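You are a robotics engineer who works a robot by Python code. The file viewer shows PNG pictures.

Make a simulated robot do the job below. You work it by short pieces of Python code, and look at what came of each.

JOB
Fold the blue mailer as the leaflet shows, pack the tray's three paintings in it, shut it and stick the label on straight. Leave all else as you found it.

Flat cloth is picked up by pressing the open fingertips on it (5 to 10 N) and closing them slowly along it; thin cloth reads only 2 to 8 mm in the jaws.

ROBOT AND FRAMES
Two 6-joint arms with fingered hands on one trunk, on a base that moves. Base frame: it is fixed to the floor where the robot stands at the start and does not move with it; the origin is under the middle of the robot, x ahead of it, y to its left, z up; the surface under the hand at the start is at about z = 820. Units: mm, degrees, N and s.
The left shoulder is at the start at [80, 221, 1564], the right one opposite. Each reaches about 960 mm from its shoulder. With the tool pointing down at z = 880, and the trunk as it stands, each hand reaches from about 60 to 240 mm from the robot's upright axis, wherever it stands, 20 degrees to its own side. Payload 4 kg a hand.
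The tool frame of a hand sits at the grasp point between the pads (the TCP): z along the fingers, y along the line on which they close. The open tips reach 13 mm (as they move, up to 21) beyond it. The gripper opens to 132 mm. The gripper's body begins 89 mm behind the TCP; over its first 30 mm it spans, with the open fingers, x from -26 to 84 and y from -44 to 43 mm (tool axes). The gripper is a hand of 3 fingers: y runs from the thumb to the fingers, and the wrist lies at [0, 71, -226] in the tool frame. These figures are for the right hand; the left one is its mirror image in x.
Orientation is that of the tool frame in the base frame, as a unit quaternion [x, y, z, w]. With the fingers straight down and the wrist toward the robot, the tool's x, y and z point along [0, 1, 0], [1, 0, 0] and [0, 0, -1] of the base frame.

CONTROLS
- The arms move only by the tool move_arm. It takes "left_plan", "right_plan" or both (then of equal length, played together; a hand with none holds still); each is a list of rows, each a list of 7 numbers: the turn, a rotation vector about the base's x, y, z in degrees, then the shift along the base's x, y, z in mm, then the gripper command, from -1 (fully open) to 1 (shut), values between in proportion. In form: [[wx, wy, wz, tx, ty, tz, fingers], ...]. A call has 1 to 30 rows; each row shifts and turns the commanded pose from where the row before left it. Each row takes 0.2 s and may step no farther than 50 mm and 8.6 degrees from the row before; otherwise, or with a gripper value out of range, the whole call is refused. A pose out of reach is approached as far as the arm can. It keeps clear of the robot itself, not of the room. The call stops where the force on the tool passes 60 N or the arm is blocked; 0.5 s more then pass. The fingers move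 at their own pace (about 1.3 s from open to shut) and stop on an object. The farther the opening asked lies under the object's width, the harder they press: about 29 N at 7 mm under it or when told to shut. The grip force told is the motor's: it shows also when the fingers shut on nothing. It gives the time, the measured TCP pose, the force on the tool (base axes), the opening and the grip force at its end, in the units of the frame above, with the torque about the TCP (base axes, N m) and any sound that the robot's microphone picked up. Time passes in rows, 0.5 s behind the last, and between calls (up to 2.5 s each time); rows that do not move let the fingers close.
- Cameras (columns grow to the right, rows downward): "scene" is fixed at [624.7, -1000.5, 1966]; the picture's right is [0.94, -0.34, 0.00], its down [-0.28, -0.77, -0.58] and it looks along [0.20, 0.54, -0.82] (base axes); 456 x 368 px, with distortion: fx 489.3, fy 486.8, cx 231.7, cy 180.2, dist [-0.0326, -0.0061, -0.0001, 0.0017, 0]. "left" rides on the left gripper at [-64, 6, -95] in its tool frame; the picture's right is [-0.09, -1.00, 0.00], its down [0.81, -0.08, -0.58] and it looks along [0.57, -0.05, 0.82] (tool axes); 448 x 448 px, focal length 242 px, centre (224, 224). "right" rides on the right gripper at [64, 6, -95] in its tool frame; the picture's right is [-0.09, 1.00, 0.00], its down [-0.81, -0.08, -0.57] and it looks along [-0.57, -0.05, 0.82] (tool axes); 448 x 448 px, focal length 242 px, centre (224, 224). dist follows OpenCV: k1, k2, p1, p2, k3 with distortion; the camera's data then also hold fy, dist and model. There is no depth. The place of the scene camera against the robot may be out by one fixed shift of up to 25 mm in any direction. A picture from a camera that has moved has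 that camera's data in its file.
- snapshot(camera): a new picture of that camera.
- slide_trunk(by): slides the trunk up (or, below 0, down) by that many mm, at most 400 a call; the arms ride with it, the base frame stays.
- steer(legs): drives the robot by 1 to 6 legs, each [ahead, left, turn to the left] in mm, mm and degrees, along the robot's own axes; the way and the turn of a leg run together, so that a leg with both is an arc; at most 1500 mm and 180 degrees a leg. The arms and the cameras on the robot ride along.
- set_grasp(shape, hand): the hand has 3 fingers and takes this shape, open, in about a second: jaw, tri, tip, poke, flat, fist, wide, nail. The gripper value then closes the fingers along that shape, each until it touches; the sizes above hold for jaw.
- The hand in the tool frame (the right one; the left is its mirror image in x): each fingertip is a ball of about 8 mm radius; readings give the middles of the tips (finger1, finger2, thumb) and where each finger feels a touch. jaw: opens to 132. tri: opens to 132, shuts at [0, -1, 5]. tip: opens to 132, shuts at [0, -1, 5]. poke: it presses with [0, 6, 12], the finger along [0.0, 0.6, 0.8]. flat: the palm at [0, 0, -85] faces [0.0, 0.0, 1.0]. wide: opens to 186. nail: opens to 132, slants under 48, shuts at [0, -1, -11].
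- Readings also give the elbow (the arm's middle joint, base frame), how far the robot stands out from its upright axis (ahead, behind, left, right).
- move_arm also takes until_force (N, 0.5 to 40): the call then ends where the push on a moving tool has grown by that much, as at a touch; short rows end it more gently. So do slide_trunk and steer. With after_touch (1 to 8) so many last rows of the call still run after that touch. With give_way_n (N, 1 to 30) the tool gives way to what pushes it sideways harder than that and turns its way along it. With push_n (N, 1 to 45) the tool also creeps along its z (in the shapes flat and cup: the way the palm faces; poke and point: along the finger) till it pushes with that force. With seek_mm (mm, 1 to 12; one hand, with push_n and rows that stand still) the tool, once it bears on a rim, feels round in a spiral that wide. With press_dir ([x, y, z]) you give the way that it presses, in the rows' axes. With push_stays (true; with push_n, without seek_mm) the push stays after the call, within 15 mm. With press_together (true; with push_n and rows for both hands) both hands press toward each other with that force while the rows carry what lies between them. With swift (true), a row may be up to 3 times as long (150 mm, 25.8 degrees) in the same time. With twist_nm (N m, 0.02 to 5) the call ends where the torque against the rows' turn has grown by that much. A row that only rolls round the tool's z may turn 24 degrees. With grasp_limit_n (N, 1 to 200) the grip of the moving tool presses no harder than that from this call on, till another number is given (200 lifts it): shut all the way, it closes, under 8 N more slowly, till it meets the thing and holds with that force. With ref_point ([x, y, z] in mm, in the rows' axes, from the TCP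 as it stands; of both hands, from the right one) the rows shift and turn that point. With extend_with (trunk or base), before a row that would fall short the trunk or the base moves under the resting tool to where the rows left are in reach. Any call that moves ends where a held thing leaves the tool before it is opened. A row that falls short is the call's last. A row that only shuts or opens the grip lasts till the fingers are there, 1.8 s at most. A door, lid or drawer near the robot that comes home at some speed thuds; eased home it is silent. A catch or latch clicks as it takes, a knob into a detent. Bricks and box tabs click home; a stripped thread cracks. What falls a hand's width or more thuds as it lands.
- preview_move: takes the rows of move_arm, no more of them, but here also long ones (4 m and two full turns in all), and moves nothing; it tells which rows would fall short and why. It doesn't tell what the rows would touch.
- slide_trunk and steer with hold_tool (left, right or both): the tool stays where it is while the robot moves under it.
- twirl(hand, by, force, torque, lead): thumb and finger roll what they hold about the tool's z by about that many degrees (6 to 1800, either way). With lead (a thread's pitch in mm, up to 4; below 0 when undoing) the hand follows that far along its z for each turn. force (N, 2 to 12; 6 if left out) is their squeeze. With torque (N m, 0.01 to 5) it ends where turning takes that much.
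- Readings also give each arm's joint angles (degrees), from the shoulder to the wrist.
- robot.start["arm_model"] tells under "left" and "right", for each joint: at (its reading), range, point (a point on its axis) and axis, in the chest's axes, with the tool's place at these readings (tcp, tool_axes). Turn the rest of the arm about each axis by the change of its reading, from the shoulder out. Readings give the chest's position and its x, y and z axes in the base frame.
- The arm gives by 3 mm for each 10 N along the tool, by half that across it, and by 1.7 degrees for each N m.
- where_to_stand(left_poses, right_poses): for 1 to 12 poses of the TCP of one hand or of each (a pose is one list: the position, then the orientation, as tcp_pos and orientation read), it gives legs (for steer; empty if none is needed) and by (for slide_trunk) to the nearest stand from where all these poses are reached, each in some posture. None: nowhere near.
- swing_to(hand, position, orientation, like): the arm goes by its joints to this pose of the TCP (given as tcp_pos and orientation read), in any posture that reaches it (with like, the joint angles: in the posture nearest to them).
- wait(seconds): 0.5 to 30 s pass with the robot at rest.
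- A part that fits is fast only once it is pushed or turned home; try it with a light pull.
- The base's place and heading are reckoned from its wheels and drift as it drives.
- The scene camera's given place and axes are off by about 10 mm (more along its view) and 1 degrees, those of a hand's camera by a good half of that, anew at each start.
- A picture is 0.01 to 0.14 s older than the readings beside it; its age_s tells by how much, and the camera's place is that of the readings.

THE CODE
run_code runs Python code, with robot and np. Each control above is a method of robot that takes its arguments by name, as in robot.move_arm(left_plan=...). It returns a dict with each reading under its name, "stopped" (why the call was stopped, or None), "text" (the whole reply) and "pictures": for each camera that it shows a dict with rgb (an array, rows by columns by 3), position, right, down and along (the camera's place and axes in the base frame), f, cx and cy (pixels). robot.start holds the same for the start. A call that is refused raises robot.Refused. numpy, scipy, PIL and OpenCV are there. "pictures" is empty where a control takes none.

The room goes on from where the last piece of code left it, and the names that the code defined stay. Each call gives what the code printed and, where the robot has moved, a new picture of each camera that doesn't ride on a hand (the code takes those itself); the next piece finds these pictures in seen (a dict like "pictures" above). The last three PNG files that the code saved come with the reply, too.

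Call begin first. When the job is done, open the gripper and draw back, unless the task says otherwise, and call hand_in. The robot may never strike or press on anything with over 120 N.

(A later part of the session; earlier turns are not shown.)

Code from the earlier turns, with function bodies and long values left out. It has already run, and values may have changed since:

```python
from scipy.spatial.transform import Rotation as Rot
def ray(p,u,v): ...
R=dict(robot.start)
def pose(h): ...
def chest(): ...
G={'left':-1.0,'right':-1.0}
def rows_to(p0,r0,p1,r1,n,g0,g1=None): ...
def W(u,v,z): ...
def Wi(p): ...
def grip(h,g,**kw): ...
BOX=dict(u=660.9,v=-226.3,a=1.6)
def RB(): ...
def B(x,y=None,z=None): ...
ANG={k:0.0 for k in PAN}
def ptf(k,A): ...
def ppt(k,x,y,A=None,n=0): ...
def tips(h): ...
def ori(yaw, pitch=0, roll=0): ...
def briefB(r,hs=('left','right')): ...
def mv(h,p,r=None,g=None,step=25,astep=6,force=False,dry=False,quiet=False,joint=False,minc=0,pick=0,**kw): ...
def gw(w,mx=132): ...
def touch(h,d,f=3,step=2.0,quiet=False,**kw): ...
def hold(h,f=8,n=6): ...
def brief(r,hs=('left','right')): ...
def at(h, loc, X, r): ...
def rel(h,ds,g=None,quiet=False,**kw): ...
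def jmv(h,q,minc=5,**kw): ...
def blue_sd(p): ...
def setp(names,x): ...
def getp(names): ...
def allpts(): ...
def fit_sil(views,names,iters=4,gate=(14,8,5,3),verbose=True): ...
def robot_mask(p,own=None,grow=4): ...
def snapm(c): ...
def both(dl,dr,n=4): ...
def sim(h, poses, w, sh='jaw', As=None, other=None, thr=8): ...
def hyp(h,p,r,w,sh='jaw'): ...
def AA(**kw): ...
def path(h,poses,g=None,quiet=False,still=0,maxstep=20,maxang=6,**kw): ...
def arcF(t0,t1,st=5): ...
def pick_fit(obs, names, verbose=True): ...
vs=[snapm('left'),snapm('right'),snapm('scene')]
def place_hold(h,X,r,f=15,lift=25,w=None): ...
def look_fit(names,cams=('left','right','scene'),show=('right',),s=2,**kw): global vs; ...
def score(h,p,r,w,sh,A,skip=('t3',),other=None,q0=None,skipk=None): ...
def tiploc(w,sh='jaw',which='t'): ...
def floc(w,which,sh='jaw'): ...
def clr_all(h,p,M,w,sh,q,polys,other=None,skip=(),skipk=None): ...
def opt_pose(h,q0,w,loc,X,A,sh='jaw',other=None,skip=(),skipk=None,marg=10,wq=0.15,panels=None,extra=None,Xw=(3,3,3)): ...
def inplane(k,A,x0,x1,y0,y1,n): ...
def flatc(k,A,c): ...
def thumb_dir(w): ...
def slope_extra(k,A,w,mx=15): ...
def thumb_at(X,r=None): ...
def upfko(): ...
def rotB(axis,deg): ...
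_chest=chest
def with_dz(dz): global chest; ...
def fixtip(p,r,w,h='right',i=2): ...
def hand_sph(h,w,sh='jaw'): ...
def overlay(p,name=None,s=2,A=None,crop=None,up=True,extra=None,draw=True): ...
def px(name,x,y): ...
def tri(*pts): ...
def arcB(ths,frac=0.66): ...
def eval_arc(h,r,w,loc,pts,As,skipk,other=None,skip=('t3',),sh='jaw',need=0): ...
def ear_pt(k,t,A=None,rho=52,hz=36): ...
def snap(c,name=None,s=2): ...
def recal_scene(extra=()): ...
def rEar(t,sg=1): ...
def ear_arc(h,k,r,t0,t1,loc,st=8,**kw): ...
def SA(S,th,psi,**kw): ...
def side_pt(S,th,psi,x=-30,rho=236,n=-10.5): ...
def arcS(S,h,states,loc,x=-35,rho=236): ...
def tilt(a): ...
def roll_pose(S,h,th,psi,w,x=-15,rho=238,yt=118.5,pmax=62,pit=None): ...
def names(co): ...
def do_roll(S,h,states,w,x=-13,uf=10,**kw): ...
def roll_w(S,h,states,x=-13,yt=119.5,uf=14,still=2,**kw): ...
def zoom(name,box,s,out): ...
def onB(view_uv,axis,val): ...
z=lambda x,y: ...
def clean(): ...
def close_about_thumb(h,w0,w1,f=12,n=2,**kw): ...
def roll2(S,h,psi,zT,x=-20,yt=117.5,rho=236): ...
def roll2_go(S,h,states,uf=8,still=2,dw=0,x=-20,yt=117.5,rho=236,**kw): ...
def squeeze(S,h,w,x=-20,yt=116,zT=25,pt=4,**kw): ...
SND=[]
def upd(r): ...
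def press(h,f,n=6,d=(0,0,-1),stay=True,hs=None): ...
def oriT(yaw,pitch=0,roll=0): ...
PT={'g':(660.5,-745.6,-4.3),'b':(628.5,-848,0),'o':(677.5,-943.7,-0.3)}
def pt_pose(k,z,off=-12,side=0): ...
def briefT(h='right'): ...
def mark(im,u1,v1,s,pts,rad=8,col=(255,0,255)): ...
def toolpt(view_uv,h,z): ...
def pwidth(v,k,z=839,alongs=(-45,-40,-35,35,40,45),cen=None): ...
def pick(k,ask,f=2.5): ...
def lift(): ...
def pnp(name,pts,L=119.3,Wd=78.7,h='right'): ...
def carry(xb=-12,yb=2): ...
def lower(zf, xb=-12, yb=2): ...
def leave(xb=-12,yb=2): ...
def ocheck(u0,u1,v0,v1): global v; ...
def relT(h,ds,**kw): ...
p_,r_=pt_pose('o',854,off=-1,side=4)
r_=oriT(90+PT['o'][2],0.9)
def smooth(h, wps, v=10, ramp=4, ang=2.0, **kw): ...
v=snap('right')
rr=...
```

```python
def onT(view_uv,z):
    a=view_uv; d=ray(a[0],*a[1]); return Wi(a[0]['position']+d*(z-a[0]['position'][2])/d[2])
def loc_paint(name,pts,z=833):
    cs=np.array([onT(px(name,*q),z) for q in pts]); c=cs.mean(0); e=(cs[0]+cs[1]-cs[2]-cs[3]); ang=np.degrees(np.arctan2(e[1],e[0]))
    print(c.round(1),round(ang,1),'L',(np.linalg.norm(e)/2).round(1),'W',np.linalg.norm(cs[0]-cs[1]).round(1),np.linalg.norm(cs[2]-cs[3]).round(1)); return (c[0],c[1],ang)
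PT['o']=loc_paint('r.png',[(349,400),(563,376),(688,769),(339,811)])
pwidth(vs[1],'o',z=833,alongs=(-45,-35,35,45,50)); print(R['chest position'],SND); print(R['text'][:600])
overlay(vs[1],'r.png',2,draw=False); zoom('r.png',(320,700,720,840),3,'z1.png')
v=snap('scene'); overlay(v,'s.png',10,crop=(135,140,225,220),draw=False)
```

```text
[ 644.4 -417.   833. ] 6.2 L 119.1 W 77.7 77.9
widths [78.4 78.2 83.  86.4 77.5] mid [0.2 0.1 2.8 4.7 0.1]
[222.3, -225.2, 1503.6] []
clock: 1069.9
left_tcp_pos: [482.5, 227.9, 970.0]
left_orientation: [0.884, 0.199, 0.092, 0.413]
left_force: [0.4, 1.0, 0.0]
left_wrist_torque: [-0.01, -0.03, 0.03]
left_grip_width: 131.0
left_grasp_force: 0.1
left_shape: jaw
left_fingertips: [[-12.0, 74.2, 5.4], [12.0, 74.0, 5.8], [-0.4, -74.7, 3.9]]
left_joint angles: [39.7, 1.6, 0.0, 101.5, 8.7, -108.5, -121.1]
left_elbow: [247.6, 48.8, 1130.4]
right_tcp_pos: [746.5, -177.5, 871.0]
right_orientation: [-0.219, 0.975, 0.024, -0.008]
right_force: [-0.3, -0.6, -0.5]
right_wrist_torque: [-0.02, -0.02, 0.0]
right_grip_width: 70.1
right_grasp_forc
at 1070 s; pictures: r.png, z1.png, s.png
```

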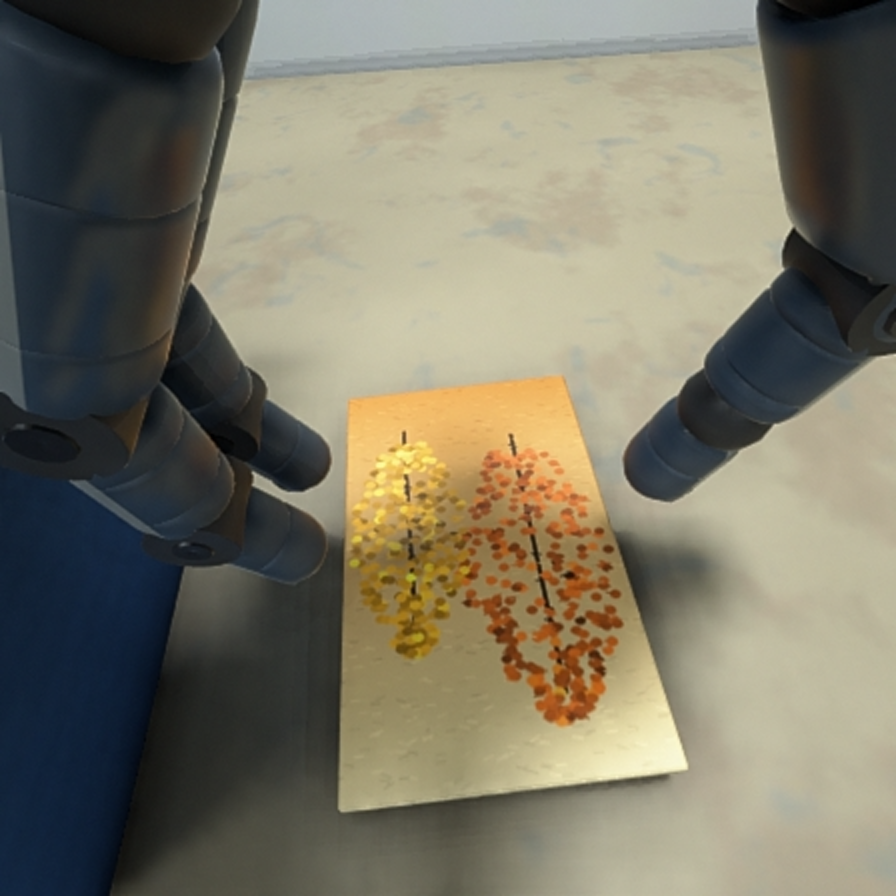

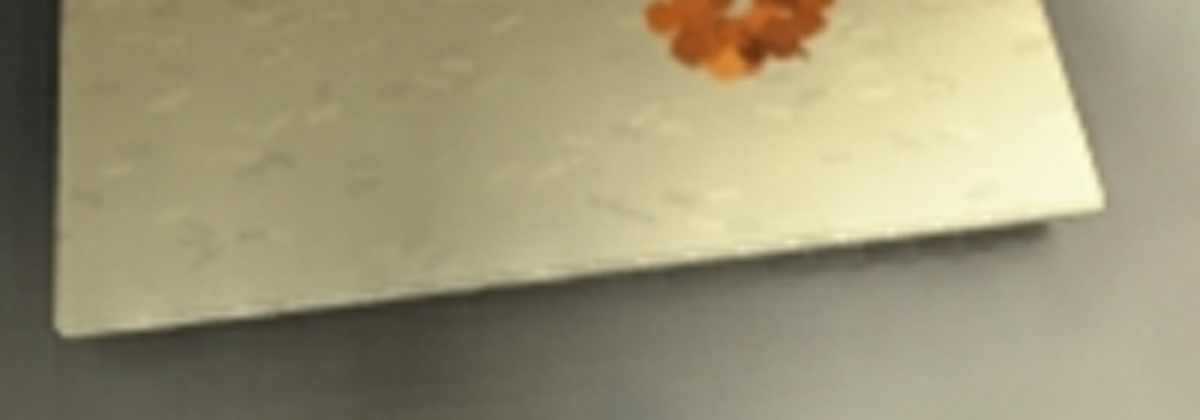

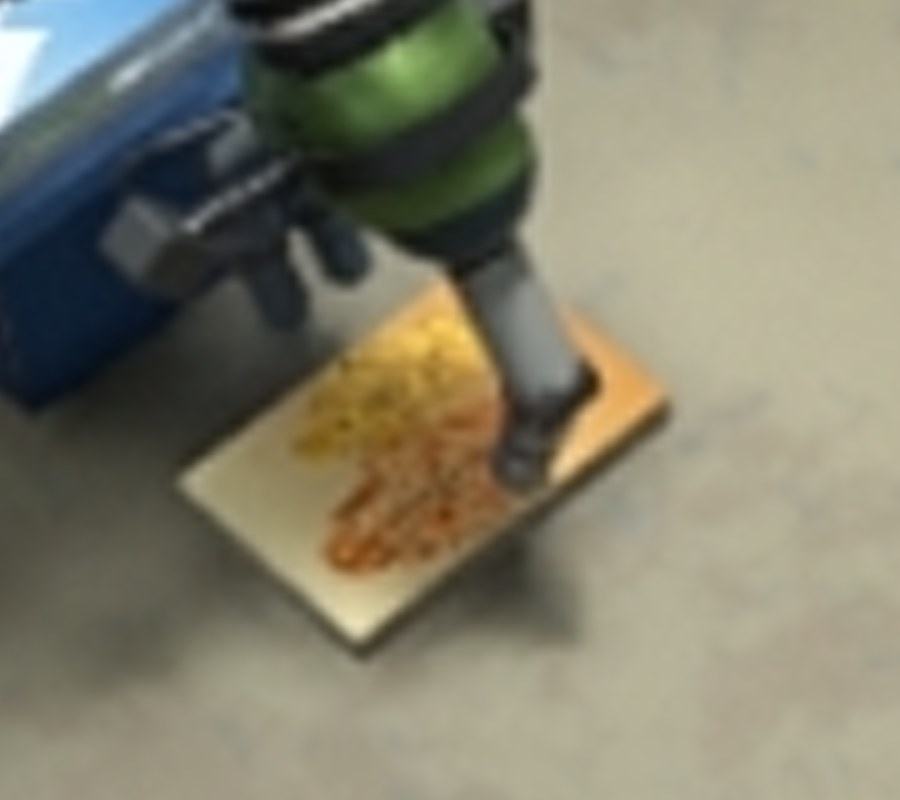

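```python
grip('right',gw(92))
p_,r_=pt_pose('o',852,off=-1,side=1); r_=oriT(90+PT['o'][2],0.9)
path('right',[(p_,r_)],maxstep=5,quiet=True,still=2); briefT()
clean(); rr=touch('right',[0,0,-25],2.0,1.0,quiet=True); briefT()
if tips('right')[:,2].max()<832:
    rel('right',[[0,0,0]]*4,g=gw(80),grasp_limit_n=8,quiet=True)
    rr=rel('right',[[0,0,0]]*6,g=gw(71),quiet=True); briefT(); print(rr.get('right_touch'))
    rr=rel('right',[[0,0,2]]*3+[[0,0,0]]*3,quiet=True); briefT(); print(rr.get('right_mean force'),rr.get('right_touch'))
    v=snap('right'); overlay(v,'r0.png',2,draw=False)
    p,r=pose('right')
    for i in range(4):
        rr=smooth('right',[(p+[0,0,3],rotB('x',4)*r if False else oriT(90+PT['o'][2],4.5)),(p,r)],v=3,ang=0.6,ramp=2)
        if rr['stopped']: break
        upd(robot.wait(seconds=1.5))
v=snap('right'); overlay(v,'r.png',2,draw=False)
```

```text
right tcpT [ 640.9 -417.1  852.2] tips [[622.6, -364.5, 848.1], [647.4, -362.6, 847.9], [647.3, -471.8, 846.8]] F [0.2, -1.0, 0.6] w 90.1 g 0.0 None
right tcpT [ 641.7 -414.   834.5] tips [[623.5, -361.4, 830.3], [648.2, -359.5, 830.1], [648.0, -468.7, 829.1]] F [0.2, -0.8, -0.7] w 90.2 g 0.1 stopped in row 21 (right hand): the force on the tool changed by as much as was asked; the commanded pose now lies on the row's line, as far along as the tool got
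right tcpT [ 641.5 -416.4  833.6] tips [[624.7, -374.3, 829.0], [649.0, -371.3, 829.5], [646.5, -461.7, 829.3]] F [-0.3, -0.1, 0.8] w 71.7 g 2.5 None
[[11.7, 37.8, 4.6], [-10.9, 38.1, 5.1], [0.2, -43.5, 8.0]]
right tcpT [ 641.3 -415.2  838.2] tips [[624.5, -373.1, 833.7], [648.6, -370.6, 833.4], [646.4, -460.4, 833.8]] F [0.6, -0.2, -1.3] w 71.8 g 2.8 None
[-0.46, 0.03, -0.18] [[12.5, 35.8, 5.2], [-11.0, 37.5, 4.9], [0.7, -39.4, 4.1]]
R tcp=[-6.5, -201.6, 21.3] F=[-0.4, 0.8, -0.9] w=71.8 g=2.2 tips=[[-18.9, -158.0, 17.0], [5.3, -158.0, 16.7], [-6.0, -247.1, 16.7]] q=[-21, 12, 71, -38, -94, -75] touch=[[-18.8, -164.3, 17.9], [3.9, -164.0, 17.1], [-6.1, -241.7, 16.6]]
  t=1084.8 stopped= 
R tcp=[-7.0, -200.9, 16.9] F=[0.4, 0.8, -0.1] w=71.8 g=3.5 tips=[[-19.5, -157.3, 12.2], [4.7, -157.3, 12.0], [-6.6, -246.4, 12.6]] q=[-21, 12, 71, -38, -93, -74] touch=[[-18.9, -164.5, 12.1], [3.6, -163.9, 11.7], [-6.8, -239.3, 12.7]]
  t=1089.3 stopped= 
R tcp=[-7.9, -201.7, 15.8] F=[0.4, 0.9, -0.3] w=71.8 g=2.5 tips=[[-20.3, -158.1, 11.5], [3.9, -158.1, 11.2], [-7.4, -247.2, 11.2]] q=[-21, 12, 70, -38, -93, -74] touch=[[-20.5, -164.0, 11.6], [2.6, -164.6, 11.8], [-7.2, -240.3, 10.2]]
  t=1094.0 stopped= 
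R tcp=[-6.1, -201.7, 20.4] F=[-0.1, 0.7, -1.2] w=71.8 g=3.4 tips=[[-18.5, -158.1, 15.8], [5.7, -158.1, 15.6], [-5.6, -247.2, 16.0]] q=[-21, 12, 71, -38, -94, -74] touch=[[-19.0, -164.5, 16.2], [4.4, -164.7, 15.2], [-5.8, -240.5, 15.6]]
  t=1098.3 stopped=
at 1100 s; pictures: scene, r0.png, r.png
```

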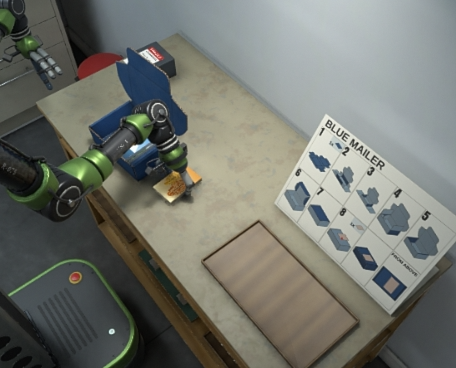

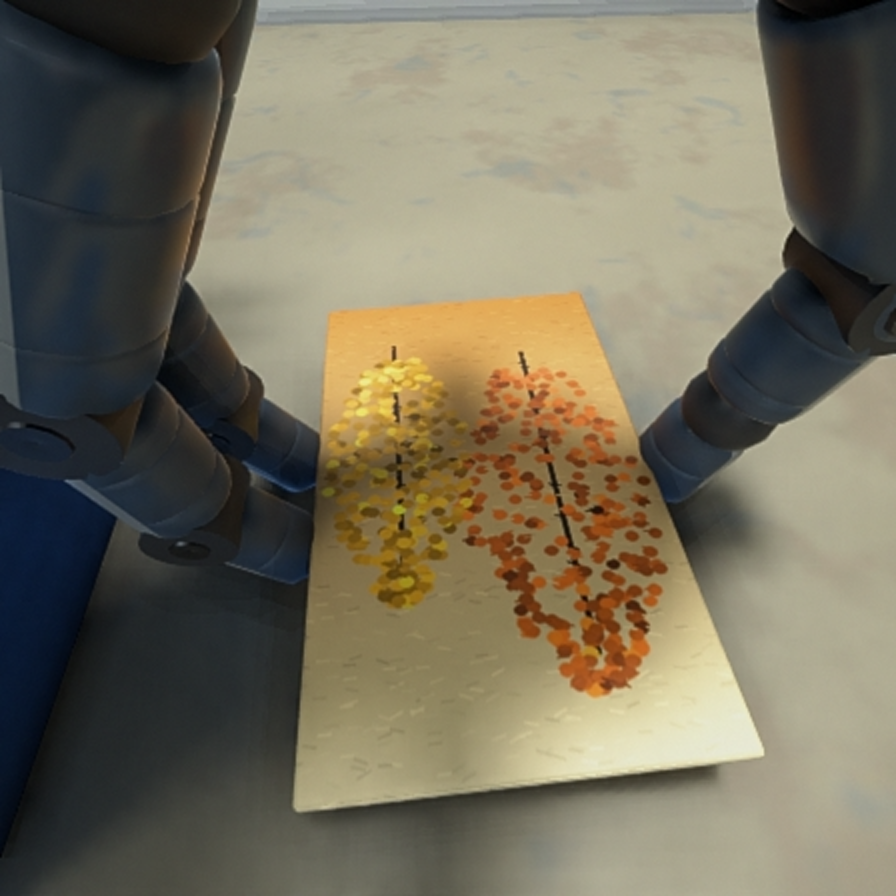

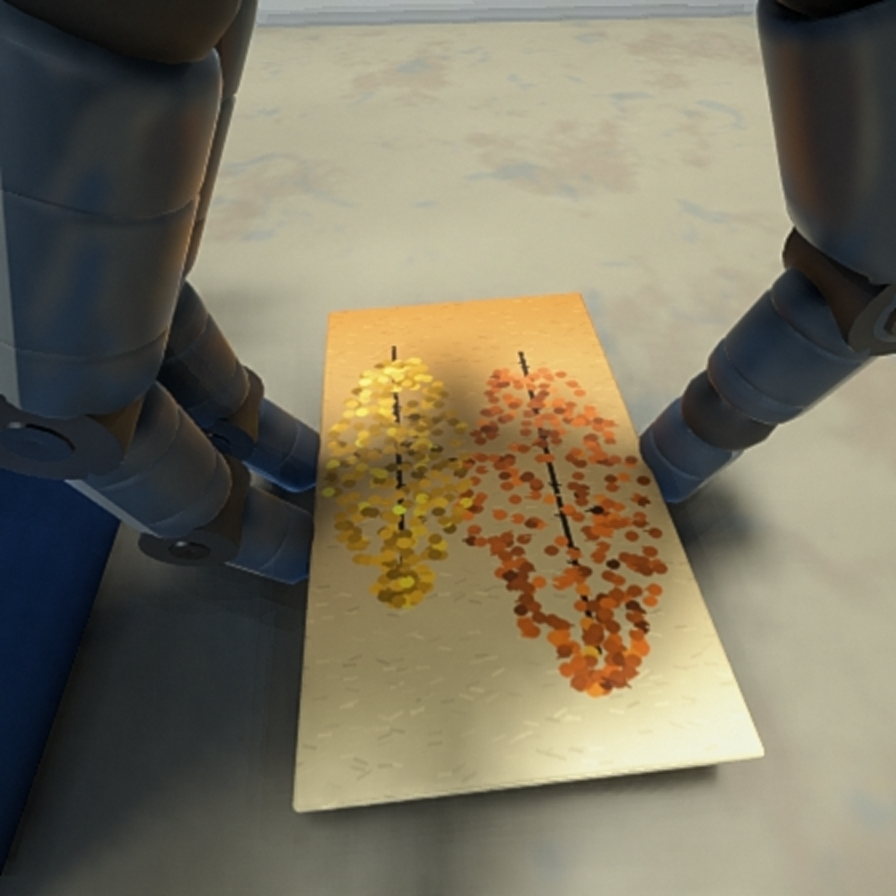

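```python
clean(); touch('right',[0,0,-8],1.5,0.8,quiet=True); briefT()
rr=rel('right',[[0,0,0]]*6,g=gw(67.5),grasp_limit_n=12,quiet=True); briefT()
rr=rel('right',[[0,0,2]]*2+[[0,0,0]]*2,quiet=True); briefT()
for i in range(3):
    rr=rel('right',[[0,0,9],[0,0,0],[0,0,-4.5],[0,0,-4.5],[0,0,0]],quiet=True); briefT()
    if rr['stopped']: break
v=snap('right'); overlay(v,'r.png',2,draw=False)
```

```text
right tcpT [ 642.3 -414.6  834.3] tips [[625.6, -372.5, 829.7], [649.6, -370.1, 829.4], [647.4, -459.9, 830.0]] F [-0.1, 0.3, -1.1] w 71.8 g 3.1 stopped in row 10 (right hand): the force on the tool changed by as much as was asked; the commanded pose now lies on the row's line, as far along as the tool got
right tcpT [ 642.2 -414.7  834.4] tips [[625.4, -374.2, 830.2], [649.4, -371.7, 830.2], [646.5, -457.9, 829.5]] F [0.5, -0.5, 0.1] w 69.0 g 6.4 None
right tcpT [ 642.3 -414.3  838.4] tips [[625.4, -373.8, 834.2], [650.1, -370.7, 832.9], [646.5, -457.5, 833.5]] F [0.2, -0.3, -0.8] w 69.0 g 5.5 None
right tcpT [ 642.6 -415.5  838.4] tips [[625.7, -375.1, 834.2], [650.5, -372.5, 834.0], [646.8, -458.8, 833.5]] F [0.4, -0.3, 0.2] w 68.9 g 6.2 None
right tcpT [ 642.8 -415.5  838.9] tips [[626.0, -375.0, 834.7], [650.0, -372.2, 833.8], [647.0, -458.7, 834.0]] F [-0.2, 0.7, -0.6] w 68.9 g 5.8 None
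right tcpT [ 642.9 -414.7  837.3] tips [[626.0, -374.2, 833.1], [650.1, -371.4, 832.2], [647.1, -457.9, 832.4]] F [-0.5, 0.0, -0.1] w 68.9 g 6.1 None
at 1109 s; pictures: scene, r.png
```

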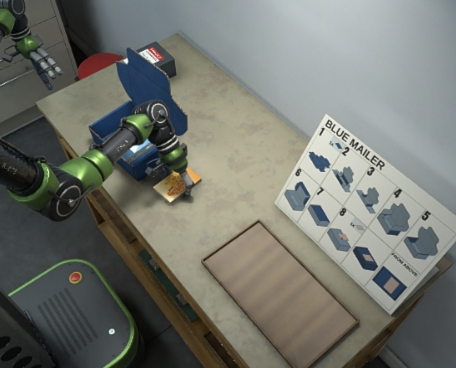

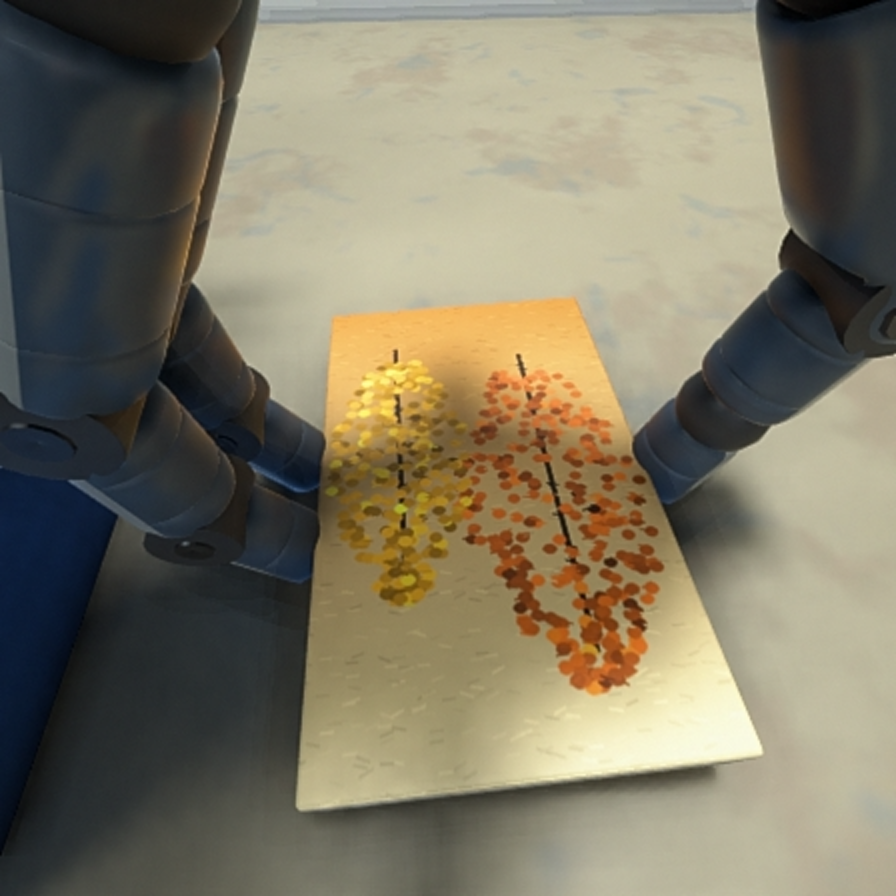

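```python
rr=smooth('right',[(B(-5,-200,50),ori(90,2))],v=6,ramp=2)
if not rr['stopped']: rr=smooth('right',[(B(-5,-195,88),ori(90,5)),(B(-5,-172,107),ori(90,8)),(B(-5,-30,109),ori(90,10)),(B(-4,0,98),ori(90,8)),(B(-4,2,62),ori(90,1))],v=8,ramp=2)
if not rr['stopped']:
    rr=touch('right',[0,0,-24],2.0,1.0)
look_fit(None,show=('right',))
```

```text
R tcp=[-6.4, -199.4, 49.9] F=[0.1, -0.3, -0.8] w=68.9 g=5.7 tips=[[-18.6, -157.3, 46.1], [5.6, -157.1, 45.3], [-6.9, -242.8, 44.5]] q=[-21, 11, 78, -38, -98, -78] touch=[[-18.1, -162.1, 45.7], [5.7, -162.5, 44.8], [-6.5, -236.9, 45.0]]
  t=1110.9 stopped= 
R tcp=[-3.1, 1.3, 64.2] F=[-0.5, 0.3, -0.5] w=68.8 g=5.8 tips=[[-15.3, 43.5, 60.3], [8.2, 43.5, 61.0], [-3.7, -42.1, 59.0]] q=[-42, 28, 56, -32, -106, -57] touch=[[-14.6, 38.2, 60.2], [7.8, 38.4, 59.4], [-2.8, -36.7, 60.2]]
  t=1119.3 stopped= 
R tcp=[-3.1, 2.1, 44.6] F=[0.4, -0.1, 1.1] w=68.8 g=5.6 tips=[[-15.2, 44.3, 40.7], [8.3, 44.3, 41.4], [-3.8, -41.3, 39.4]] q=[-42, 29, 51, -31, -102, -55] touch=[[-14.3, 38.9, 40.3], [8.6, 39.3, 39.8], [-3.5, -35.7, 40.3]]
  t=1123.9 stopped=stopped in row 20 (right hand): the force on the tool changed by as much as was asked; the
at 1124 s; pictures: scene, r.png
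```

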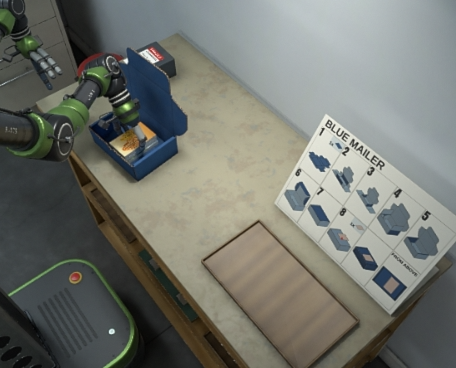

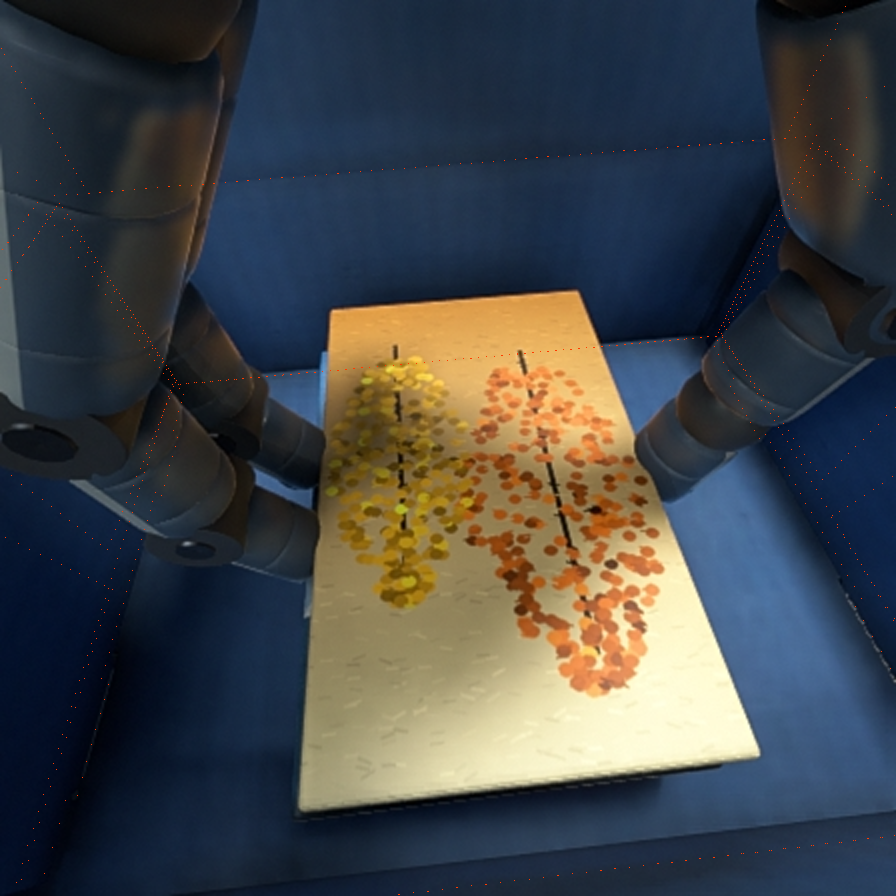

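```python
clean(); rel('right',[[0,0,0]]*5,g=gw(94),quiet=True)
rr=path('right',[(B(-6,2,70),ori(90,4)),(B(-10,2,110),ori(90,10))],maxstep=10,maxang=3,until_force=3)
v=snap('right'); overlay(v,'r0.png',2)
cs=np.array([onB(px('r0.png',0,0),2,43)]) 
path('right',[(B(-20,-200,125),ori(90,20)),(B(-40,-270,150),ori(90,50))],maxstep=25,quiet=True); grip('right',-1)
look_fit(None,show=('left','right'))
```

```text
R tcp=[-11.0, 0.7, 110.9] F=[0.0, -0.2, 0.2] w=94.1 g=0.0 tips=[[-22.7, 55.7, 115.8], [0.6, 55.4, 115.8], [-11.1, -53.6, 97.0]] q=[-39, 22, 74, -27, -111, -64]
  t=1128.9 stopped=
at 1133 s; pictures: scene, r0.png, l.png, r.png
```

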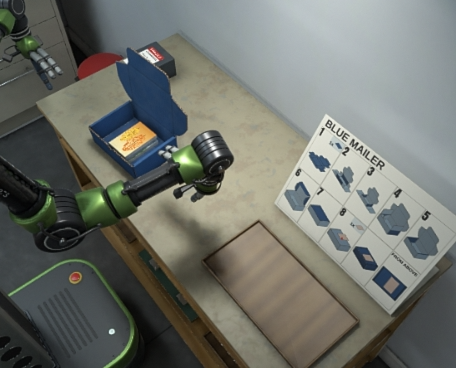

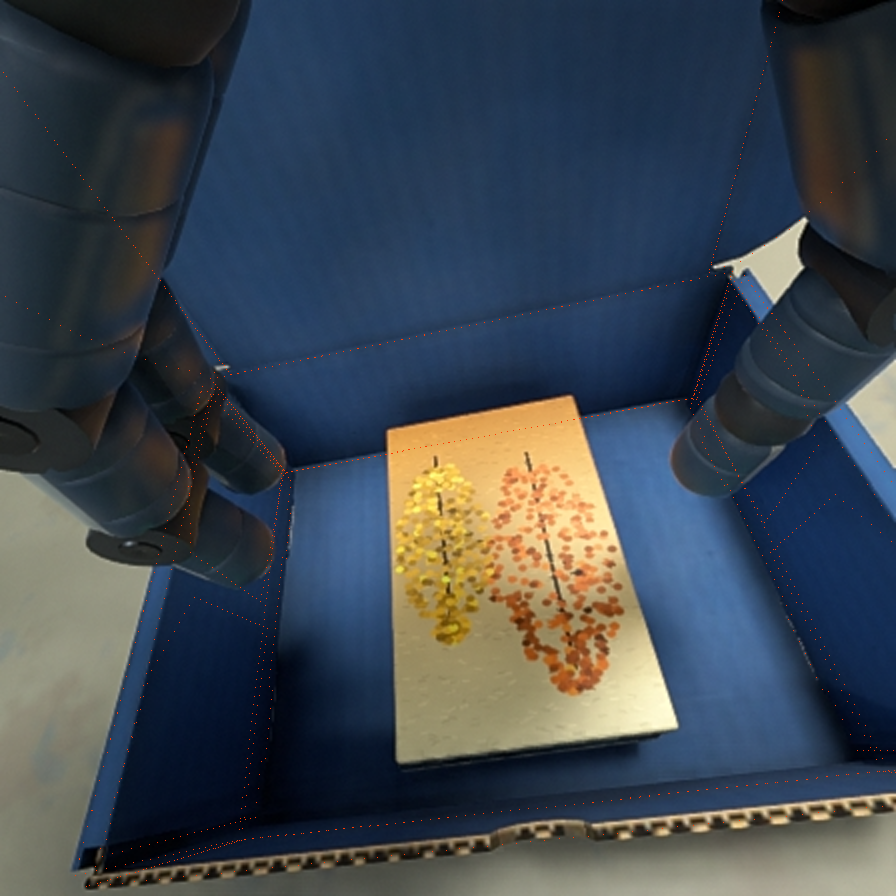

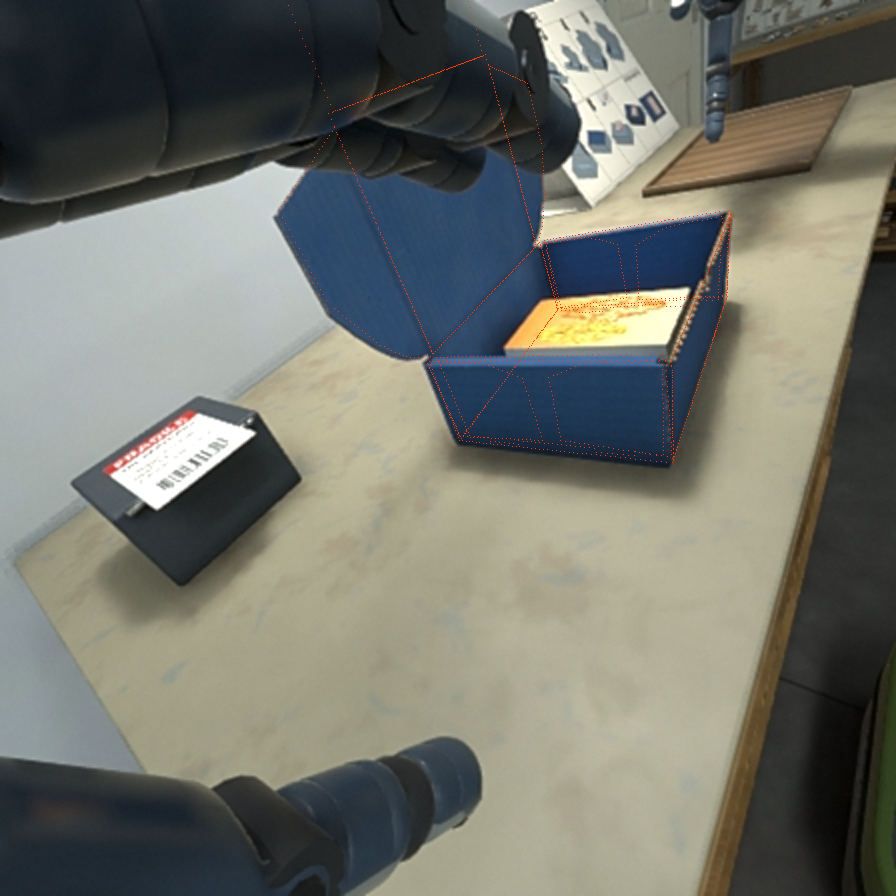

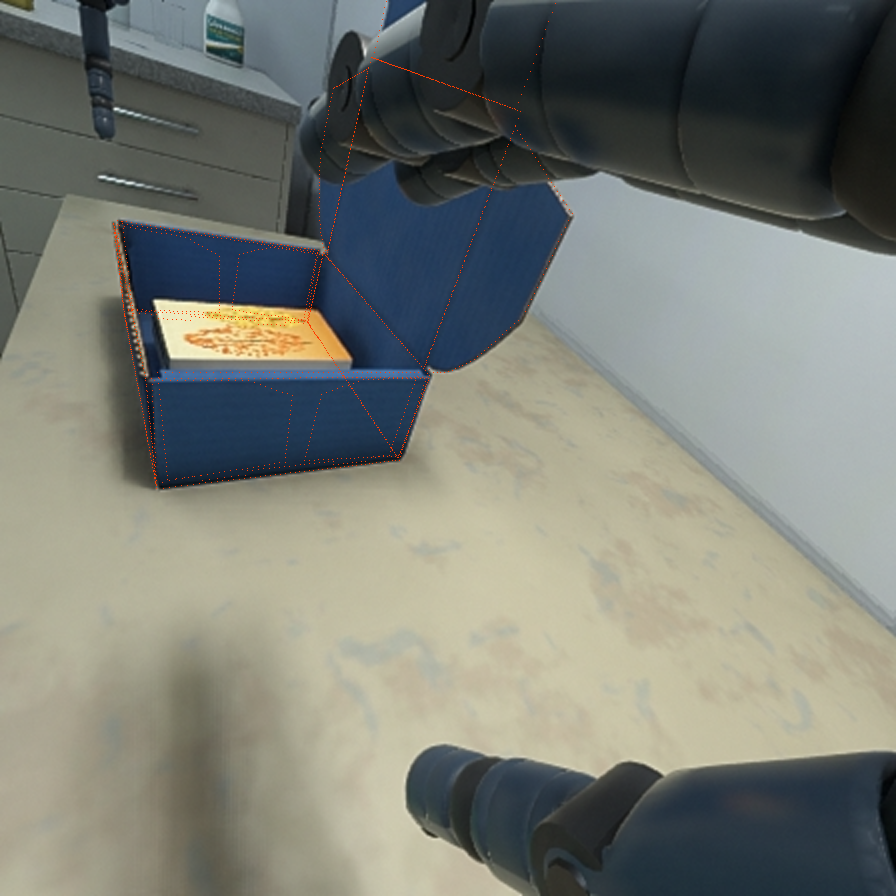

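```python
look_fit(['u','v','a','back','front'],show=())
def with_d(du=0,dv=0,dz=0):
    global chest
    off=W(du,dv,0)-W(0,0,0)+[0,0,dz]
    chest=(lambda:(_chest()[0]+off,_chest()[1])) if (du or dv or dz) else _chest
def tuck_pose(th,beta=20,t=44,y=-72,A=None,lag=0):
    A=AA(tuck=th,**(A or {})); M,_=ptf('tuck',AA(**{**A,'tuck':th+lag}))
    ex,ey,en=M[:,0],M[:,1],M[:,2]     # along the tuck, left, inner normal
    ty=-en; tz=np.cos(np.radians(beta))*ey-np.sin(np.radians(beta))*ex; tx=np.cross(ty,tz)
    r=RB()*Rot.from_matrix(np.c_[tx,ty,tz])
    return at('right',[0,0.5,3.5],ppt('tuck',300+t,y,A),r),r,A
print(ANG)
for dv,dz in ((0,0),(0,60),(55,0),(55,60)):
  with_d(0,dv,dz)
  for beta in (15,30):
    print('dv',dv,'dz',dz,'beta',beta)
    L_=[tuck_pose(th,beta) for th in (0,30,60,90,120)]
    sim('right',[q[:2] for q in L_],2,As=[q[2] for q in L_],thr=10)
with_d()
```

```text
fit {'u': 630.0, 'v': -212.2, 'a': 5.7, 'back': 87.0, 'front': 92.8} n [215, 183, 183] rms 0.68
{'base': 0.0, 'front': 92.76558103233675, 'back': 86.96650701973603, 'lid': 0, 'tuck': 0.0, 'feL': 92, 'beL': 89, 'sideL': 90, 'brL': 90, 'inL': 90, 'wingL': 0.0, 'feR': 92, 'beR': 90, 'sideR': 90, 'brR': 90, 'inR': 90, 'wingR': 0.0}
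dv 0 dz 0 beta 15
0 UNREACHABLE
1 UNREACHABLE
2 [ 51. -75. 249.] [  -2   17   80   50 -109  -53] {'tuck': (-2.7, 'f3')}
3 [ 44. -75. 227.] [ -1   9  84  49 -87 -79] {'tuck': (-2.7, 'f3')}
4 [ 49. -75. 204.] [  -1    6   77   61  -64 -112] {'tuck': (-2.7, 'f3')}
dv 0 dz 0 beta 30
0 UNREACHABLE
1 UNREACHABLE
2 [ 50. -75. 249.] [  -4   10   95   43 -104  -38] {'tuck': (-2.7, 'f3')}
3 [ 43. -75. 227.] [ -4   0  95  45 -75 -65] {'tuck': (-2.7, 'f3')}
4 [ 48. -75. 203.] [  -4   -1   82   67  -49 -107] {'tuck': (-2.7, 'f3')}
dv 0 dz 60 beta 15
0 UNREACHABLE
1 UNREACHABLE
2 [ 51. -75. 249.] [  -2   18   69   48 -102  -61] {'tuck': (-2.7, 'f3')}
3 [ 44. -75. 227.] [ -1  10  72  50 -80 -87] {'tuck': (-2.7, 'f3')}
4 [ 49. -75. 204.] [  -1   10   63   66  -58 -124] {'tuck': (-2.7, 'f3')}
dv 0 dz 60 beta 30
0 UNREACHABLE
1 UNREACHABLE
2 [ 50. -75. 249.] [ -4   9  85  42 -97 -45] {'tuck': (-2.7, 'f3')}
3 [ 43. -75. 227.] [ -4   1  84  47 -68 -73] {'tuck': (-2.7, 'f3')}
4 [ 48. -75. 203.] [  -4    3   67   77  -45 -121] {'tuck': (-2.7, 'f3')}
dv 55 dz 0 beta 15
0 UNREACHABLE
1 UNREACHABLE
2 UNREACHABLE
3 [ 44. -75. 227.] [  6   9  84  49 -92 -84] {'tuck': (-2.7, 'f3')}
4 [ 49. -75. 204.] [   7    7   77   62  -70 -116] {'tuck': (-2.7, 'f3')}
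dv 55 dz 0 beta 30
0 UNREACHABLE
1 UNREACHABLE
2 [ 50. -75. 249.] [   3   10   95   43 -109  -43] {'tuck': (-2.7, 'f3')}
3 [ 43. -75. 227.] [  4   0  95  47 -81 -71] {'tuck': (-2.7, 'f3')}
4 [ 48. -75. 203.] [   5   -1   81   68  -57 -111] {'tuck': (-2.7, 'f3')}
dv 55 dz 60 beta 15
0 UNREACHABLE
1 UNREACHABLE
2 [ 51. -75. 249.] [   5   18   68   46 -106  -66] {'tuck': (-2.7, 'f3')}
3 [ 44. -75. 227.] [  6  11  72  50 -85 -92] {'tuck': (-2.7, 'f3')}
4 [ 49. -75. 204.] [   7   10   62   66  -65 -127] {'tuck': (-2.7, 'f3')}
dv 55 dz 60 beta 30
0 UNREACHABLE
1 UNREACHABLE
2 [ 50. -75. 249.] [   3    9   85   42 -101  -50] {'tuck': (-2.7, 'f3')}
3 [ 43. -75. 227.] [  4   1  84  48 -74 -79] {'tuck': (-2.7, 'f3')}
4 [ 48. -75. 203.] [   5    3   66   75  -53 -124] {'tuck': (-2.7, 'f3')}
at 1133 s; pictures: none, as the robot has not moved
```

```python
import inspect, time
ANG['front']=88
print(BOX, ANG)
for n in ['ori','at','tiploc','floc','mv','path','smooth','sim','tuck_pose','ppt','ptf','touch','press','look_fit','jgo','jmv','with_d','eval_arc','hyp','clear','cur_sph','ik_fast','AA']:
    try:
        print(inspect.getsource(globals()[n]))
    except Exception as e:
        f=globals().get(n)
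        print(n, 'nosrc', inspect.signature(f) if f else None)
```

```text
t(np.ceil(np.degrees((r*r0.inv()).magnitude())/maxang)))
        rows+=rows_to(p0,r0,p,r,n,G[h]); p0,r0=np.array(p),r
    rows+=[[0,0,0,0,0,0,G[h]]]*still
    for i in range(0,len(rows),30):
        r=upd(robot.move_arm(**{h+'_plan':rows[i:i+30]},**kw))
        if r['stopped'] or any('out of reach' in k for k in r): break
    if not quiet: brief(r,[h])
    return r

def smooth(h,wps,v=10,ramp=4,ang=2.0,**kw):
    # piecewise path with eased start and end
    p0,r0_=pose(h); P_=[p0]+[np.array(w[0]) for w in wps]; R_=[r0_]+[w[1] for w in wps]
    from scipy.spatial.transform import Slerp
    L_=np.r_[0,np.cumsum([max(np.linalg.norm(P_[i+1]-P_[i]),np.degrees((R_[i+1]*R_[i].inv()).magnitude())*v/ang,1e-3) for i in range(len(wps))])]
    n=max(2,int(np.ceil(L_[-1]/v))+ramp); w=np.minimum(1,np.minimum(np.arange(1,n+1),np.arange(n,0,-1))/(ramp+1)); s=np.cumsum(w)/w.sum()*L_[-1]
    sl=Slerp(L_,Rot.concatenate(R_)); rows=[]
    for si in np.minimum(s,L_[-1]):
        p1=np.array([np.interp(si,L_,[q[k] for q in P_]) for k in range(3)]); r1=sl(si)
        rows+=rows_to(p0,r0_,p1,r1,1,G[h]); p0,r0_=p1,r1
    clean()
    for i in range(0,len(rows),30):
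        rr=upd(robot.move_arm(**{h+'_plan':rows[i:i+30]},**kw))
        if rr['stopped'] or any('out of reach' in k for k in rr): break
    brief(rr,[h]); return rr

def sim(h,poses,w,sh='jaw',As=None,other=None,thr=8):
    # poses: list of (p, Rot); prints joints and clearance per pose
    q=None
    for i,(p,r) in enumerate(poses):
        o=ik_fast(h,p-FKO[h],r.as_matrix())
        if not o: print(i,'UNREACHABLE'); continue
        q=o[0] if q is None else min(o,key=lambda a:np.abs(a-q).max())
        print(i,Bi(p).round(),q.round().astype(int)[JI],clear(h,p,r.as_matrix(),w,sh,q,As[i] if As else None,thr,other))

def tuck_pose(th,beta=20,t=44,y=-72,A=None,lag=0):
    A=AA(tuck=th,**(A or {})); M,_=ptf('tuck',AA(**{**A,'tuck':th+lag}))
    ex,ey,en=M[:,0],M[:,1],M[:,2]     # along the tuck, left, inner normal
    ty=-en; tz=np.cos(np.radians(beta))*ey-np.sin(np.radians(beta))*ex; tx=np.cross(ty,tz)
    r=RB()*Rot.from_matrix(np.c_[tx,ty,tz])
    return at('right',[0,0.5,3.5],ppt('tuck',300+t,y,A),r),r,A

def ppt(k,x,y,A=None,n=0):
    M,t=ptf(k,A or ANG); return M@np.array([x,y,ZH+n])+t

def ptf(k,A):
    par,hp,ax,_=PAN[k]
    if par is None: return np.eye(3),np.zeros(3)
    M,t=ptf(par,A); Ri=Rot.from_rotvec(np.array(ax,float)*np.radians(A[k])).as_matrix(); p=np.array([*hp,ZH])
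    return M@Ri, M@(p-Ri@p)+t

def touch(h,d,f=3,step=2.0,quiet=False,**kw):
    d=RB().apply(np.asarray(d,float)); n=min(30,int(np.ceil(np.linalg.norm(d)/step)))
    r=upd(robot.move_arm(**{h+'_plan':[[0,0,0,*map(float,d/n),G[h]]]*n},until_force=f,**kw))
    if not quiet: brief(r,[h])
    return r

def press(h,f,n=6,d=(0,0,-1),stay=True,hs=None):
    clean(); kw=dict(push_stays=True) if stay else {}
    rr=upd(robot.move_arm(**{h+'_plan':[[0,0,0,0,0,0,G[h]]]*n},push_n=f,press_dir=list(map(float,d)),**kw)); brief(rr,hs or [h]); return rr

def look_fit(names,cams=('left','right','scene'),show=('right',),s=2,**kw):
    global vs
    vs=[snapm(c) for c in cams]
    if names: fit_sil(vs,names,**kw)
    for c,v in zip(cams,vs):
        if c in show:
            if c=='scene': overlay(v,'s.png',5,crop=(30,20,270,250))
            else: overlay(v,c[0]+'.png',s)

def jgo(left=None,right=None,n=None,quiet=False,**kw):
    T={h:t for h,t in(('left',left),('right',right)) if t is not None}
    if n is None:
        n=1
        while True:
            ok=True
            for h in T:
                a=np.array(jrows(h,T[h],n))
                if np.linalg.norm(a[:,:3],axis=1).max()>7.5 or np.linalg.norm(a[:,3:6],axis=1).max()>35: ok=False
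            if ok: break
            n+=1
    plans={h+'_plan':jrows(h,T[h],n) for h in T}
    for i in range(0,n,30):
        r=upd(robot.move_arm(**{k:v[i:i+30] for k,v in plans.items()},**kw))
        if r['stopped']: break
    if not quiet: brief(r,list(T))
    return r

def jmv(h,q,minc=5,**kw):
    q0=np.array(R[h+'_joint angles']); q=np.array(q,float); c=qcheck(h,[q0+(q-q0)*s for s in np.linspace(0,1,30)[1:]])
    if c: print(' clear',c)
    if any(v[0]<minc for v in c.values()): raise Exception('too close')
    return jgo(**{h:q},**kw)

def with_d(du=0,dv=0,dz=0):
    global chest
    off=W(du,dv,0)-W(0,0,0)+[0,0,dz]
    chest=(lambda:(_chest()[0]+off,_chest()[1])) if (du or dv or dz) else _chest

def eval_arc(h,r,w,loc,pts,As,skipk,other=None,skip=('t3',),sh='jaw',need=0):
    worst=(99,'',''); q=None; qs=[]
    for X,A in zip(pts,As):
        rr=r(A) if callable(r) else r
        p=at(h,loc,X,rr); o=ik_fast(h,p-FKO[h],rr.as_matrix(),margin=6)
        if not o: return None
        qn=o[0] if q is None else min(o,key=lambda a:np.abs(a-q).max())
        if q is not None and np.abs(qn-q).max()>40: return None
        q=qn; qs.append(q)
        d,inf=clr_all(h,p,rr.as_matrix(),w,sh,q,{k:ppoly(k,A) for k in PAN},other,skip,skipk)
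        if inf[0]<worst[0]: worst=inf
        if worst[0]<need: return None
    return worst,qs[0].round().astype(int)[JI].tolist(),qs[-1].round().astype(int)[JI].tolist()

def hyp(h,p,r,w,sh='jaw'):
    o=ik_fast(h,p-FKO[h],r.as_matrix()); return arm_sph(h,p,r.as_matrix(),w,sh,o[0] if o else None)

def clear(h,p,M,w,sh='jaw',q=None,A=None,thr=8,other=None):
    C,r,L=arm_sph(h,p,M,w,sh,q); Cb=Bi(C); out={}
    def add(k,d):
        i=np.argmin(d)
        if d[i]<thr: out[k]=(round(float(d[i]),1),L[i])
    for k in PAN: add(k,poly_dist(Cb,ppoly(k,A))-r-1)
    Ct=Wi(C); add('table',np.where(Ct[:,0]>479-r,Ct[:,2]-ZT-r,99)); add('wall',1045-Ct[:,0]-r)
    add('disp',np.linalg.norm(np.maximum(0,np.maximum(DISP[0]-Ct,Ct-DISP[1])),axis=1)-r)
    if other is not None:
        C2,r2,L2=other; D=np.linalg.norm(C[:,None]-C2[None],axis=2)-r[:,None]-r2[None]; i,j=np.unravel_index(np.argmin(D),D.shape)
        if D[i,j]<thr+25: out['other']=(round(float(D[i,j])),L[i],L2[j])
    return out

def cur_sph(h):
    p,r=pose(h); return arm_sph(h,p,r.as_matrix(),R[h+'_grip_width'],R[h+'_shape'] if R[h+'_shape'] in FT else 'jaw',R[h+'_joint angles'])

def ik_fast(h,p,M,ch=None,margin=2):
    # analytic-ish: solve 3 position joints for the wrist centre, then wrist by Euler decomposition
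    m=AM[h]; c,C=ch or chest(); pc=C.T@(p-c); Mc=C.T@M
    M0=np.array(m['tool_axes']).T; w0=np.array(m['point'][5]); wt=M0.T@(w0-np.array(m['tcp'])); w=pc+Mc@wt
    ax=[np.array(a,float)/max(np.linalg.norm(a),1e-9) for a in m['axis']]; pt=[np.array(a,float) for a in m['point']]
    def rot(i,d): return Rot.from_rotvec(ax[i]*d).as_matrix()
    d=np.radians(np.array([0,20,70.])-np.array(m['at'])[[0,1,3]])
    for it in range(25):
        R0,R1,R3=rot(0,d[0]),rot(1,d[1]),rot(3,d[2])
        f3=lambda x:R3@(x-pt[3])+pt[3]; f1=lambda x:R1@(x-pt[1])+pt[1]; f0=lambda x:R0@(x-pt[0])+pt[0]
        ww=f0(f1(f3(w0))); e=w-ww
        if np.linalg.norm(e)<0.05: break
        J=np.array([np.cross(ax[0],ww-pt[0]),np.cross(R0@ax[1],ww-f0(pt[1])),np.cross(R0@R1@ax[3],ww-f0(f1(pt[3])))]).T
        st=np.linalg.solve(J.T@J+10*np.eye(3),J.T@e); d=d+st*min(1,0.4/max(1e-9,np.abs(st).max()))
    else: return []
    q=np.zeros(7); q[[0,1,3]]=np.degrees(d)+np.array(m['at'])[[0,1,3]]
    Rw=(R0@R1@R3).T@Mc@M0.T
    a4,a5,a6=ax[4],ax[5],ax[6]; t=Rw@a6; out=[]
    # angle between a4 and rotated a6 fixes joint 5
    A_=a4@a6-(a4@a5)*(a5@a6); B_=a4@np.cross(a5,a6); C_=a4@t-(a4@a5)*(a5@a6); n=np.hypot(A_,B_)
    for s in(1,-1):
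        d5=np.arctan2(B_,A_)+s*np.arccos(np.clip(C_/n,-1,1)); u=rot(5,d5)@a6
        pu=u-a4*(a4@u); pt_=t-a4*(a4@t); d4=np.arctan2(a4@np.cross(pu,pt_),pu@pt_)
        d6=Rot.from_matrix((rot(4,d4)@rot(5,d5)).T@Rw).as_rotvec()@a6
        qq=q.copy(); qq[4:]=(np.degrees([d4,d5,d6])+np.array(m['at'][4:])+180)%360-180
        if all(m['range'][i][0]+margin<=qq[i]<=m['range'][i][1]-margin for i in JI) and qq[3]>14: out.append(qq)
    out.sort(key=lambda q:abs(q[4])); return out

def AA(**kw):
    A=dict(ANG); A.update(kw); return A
at 1133 s; pictures: none, as the robot has not moved
```

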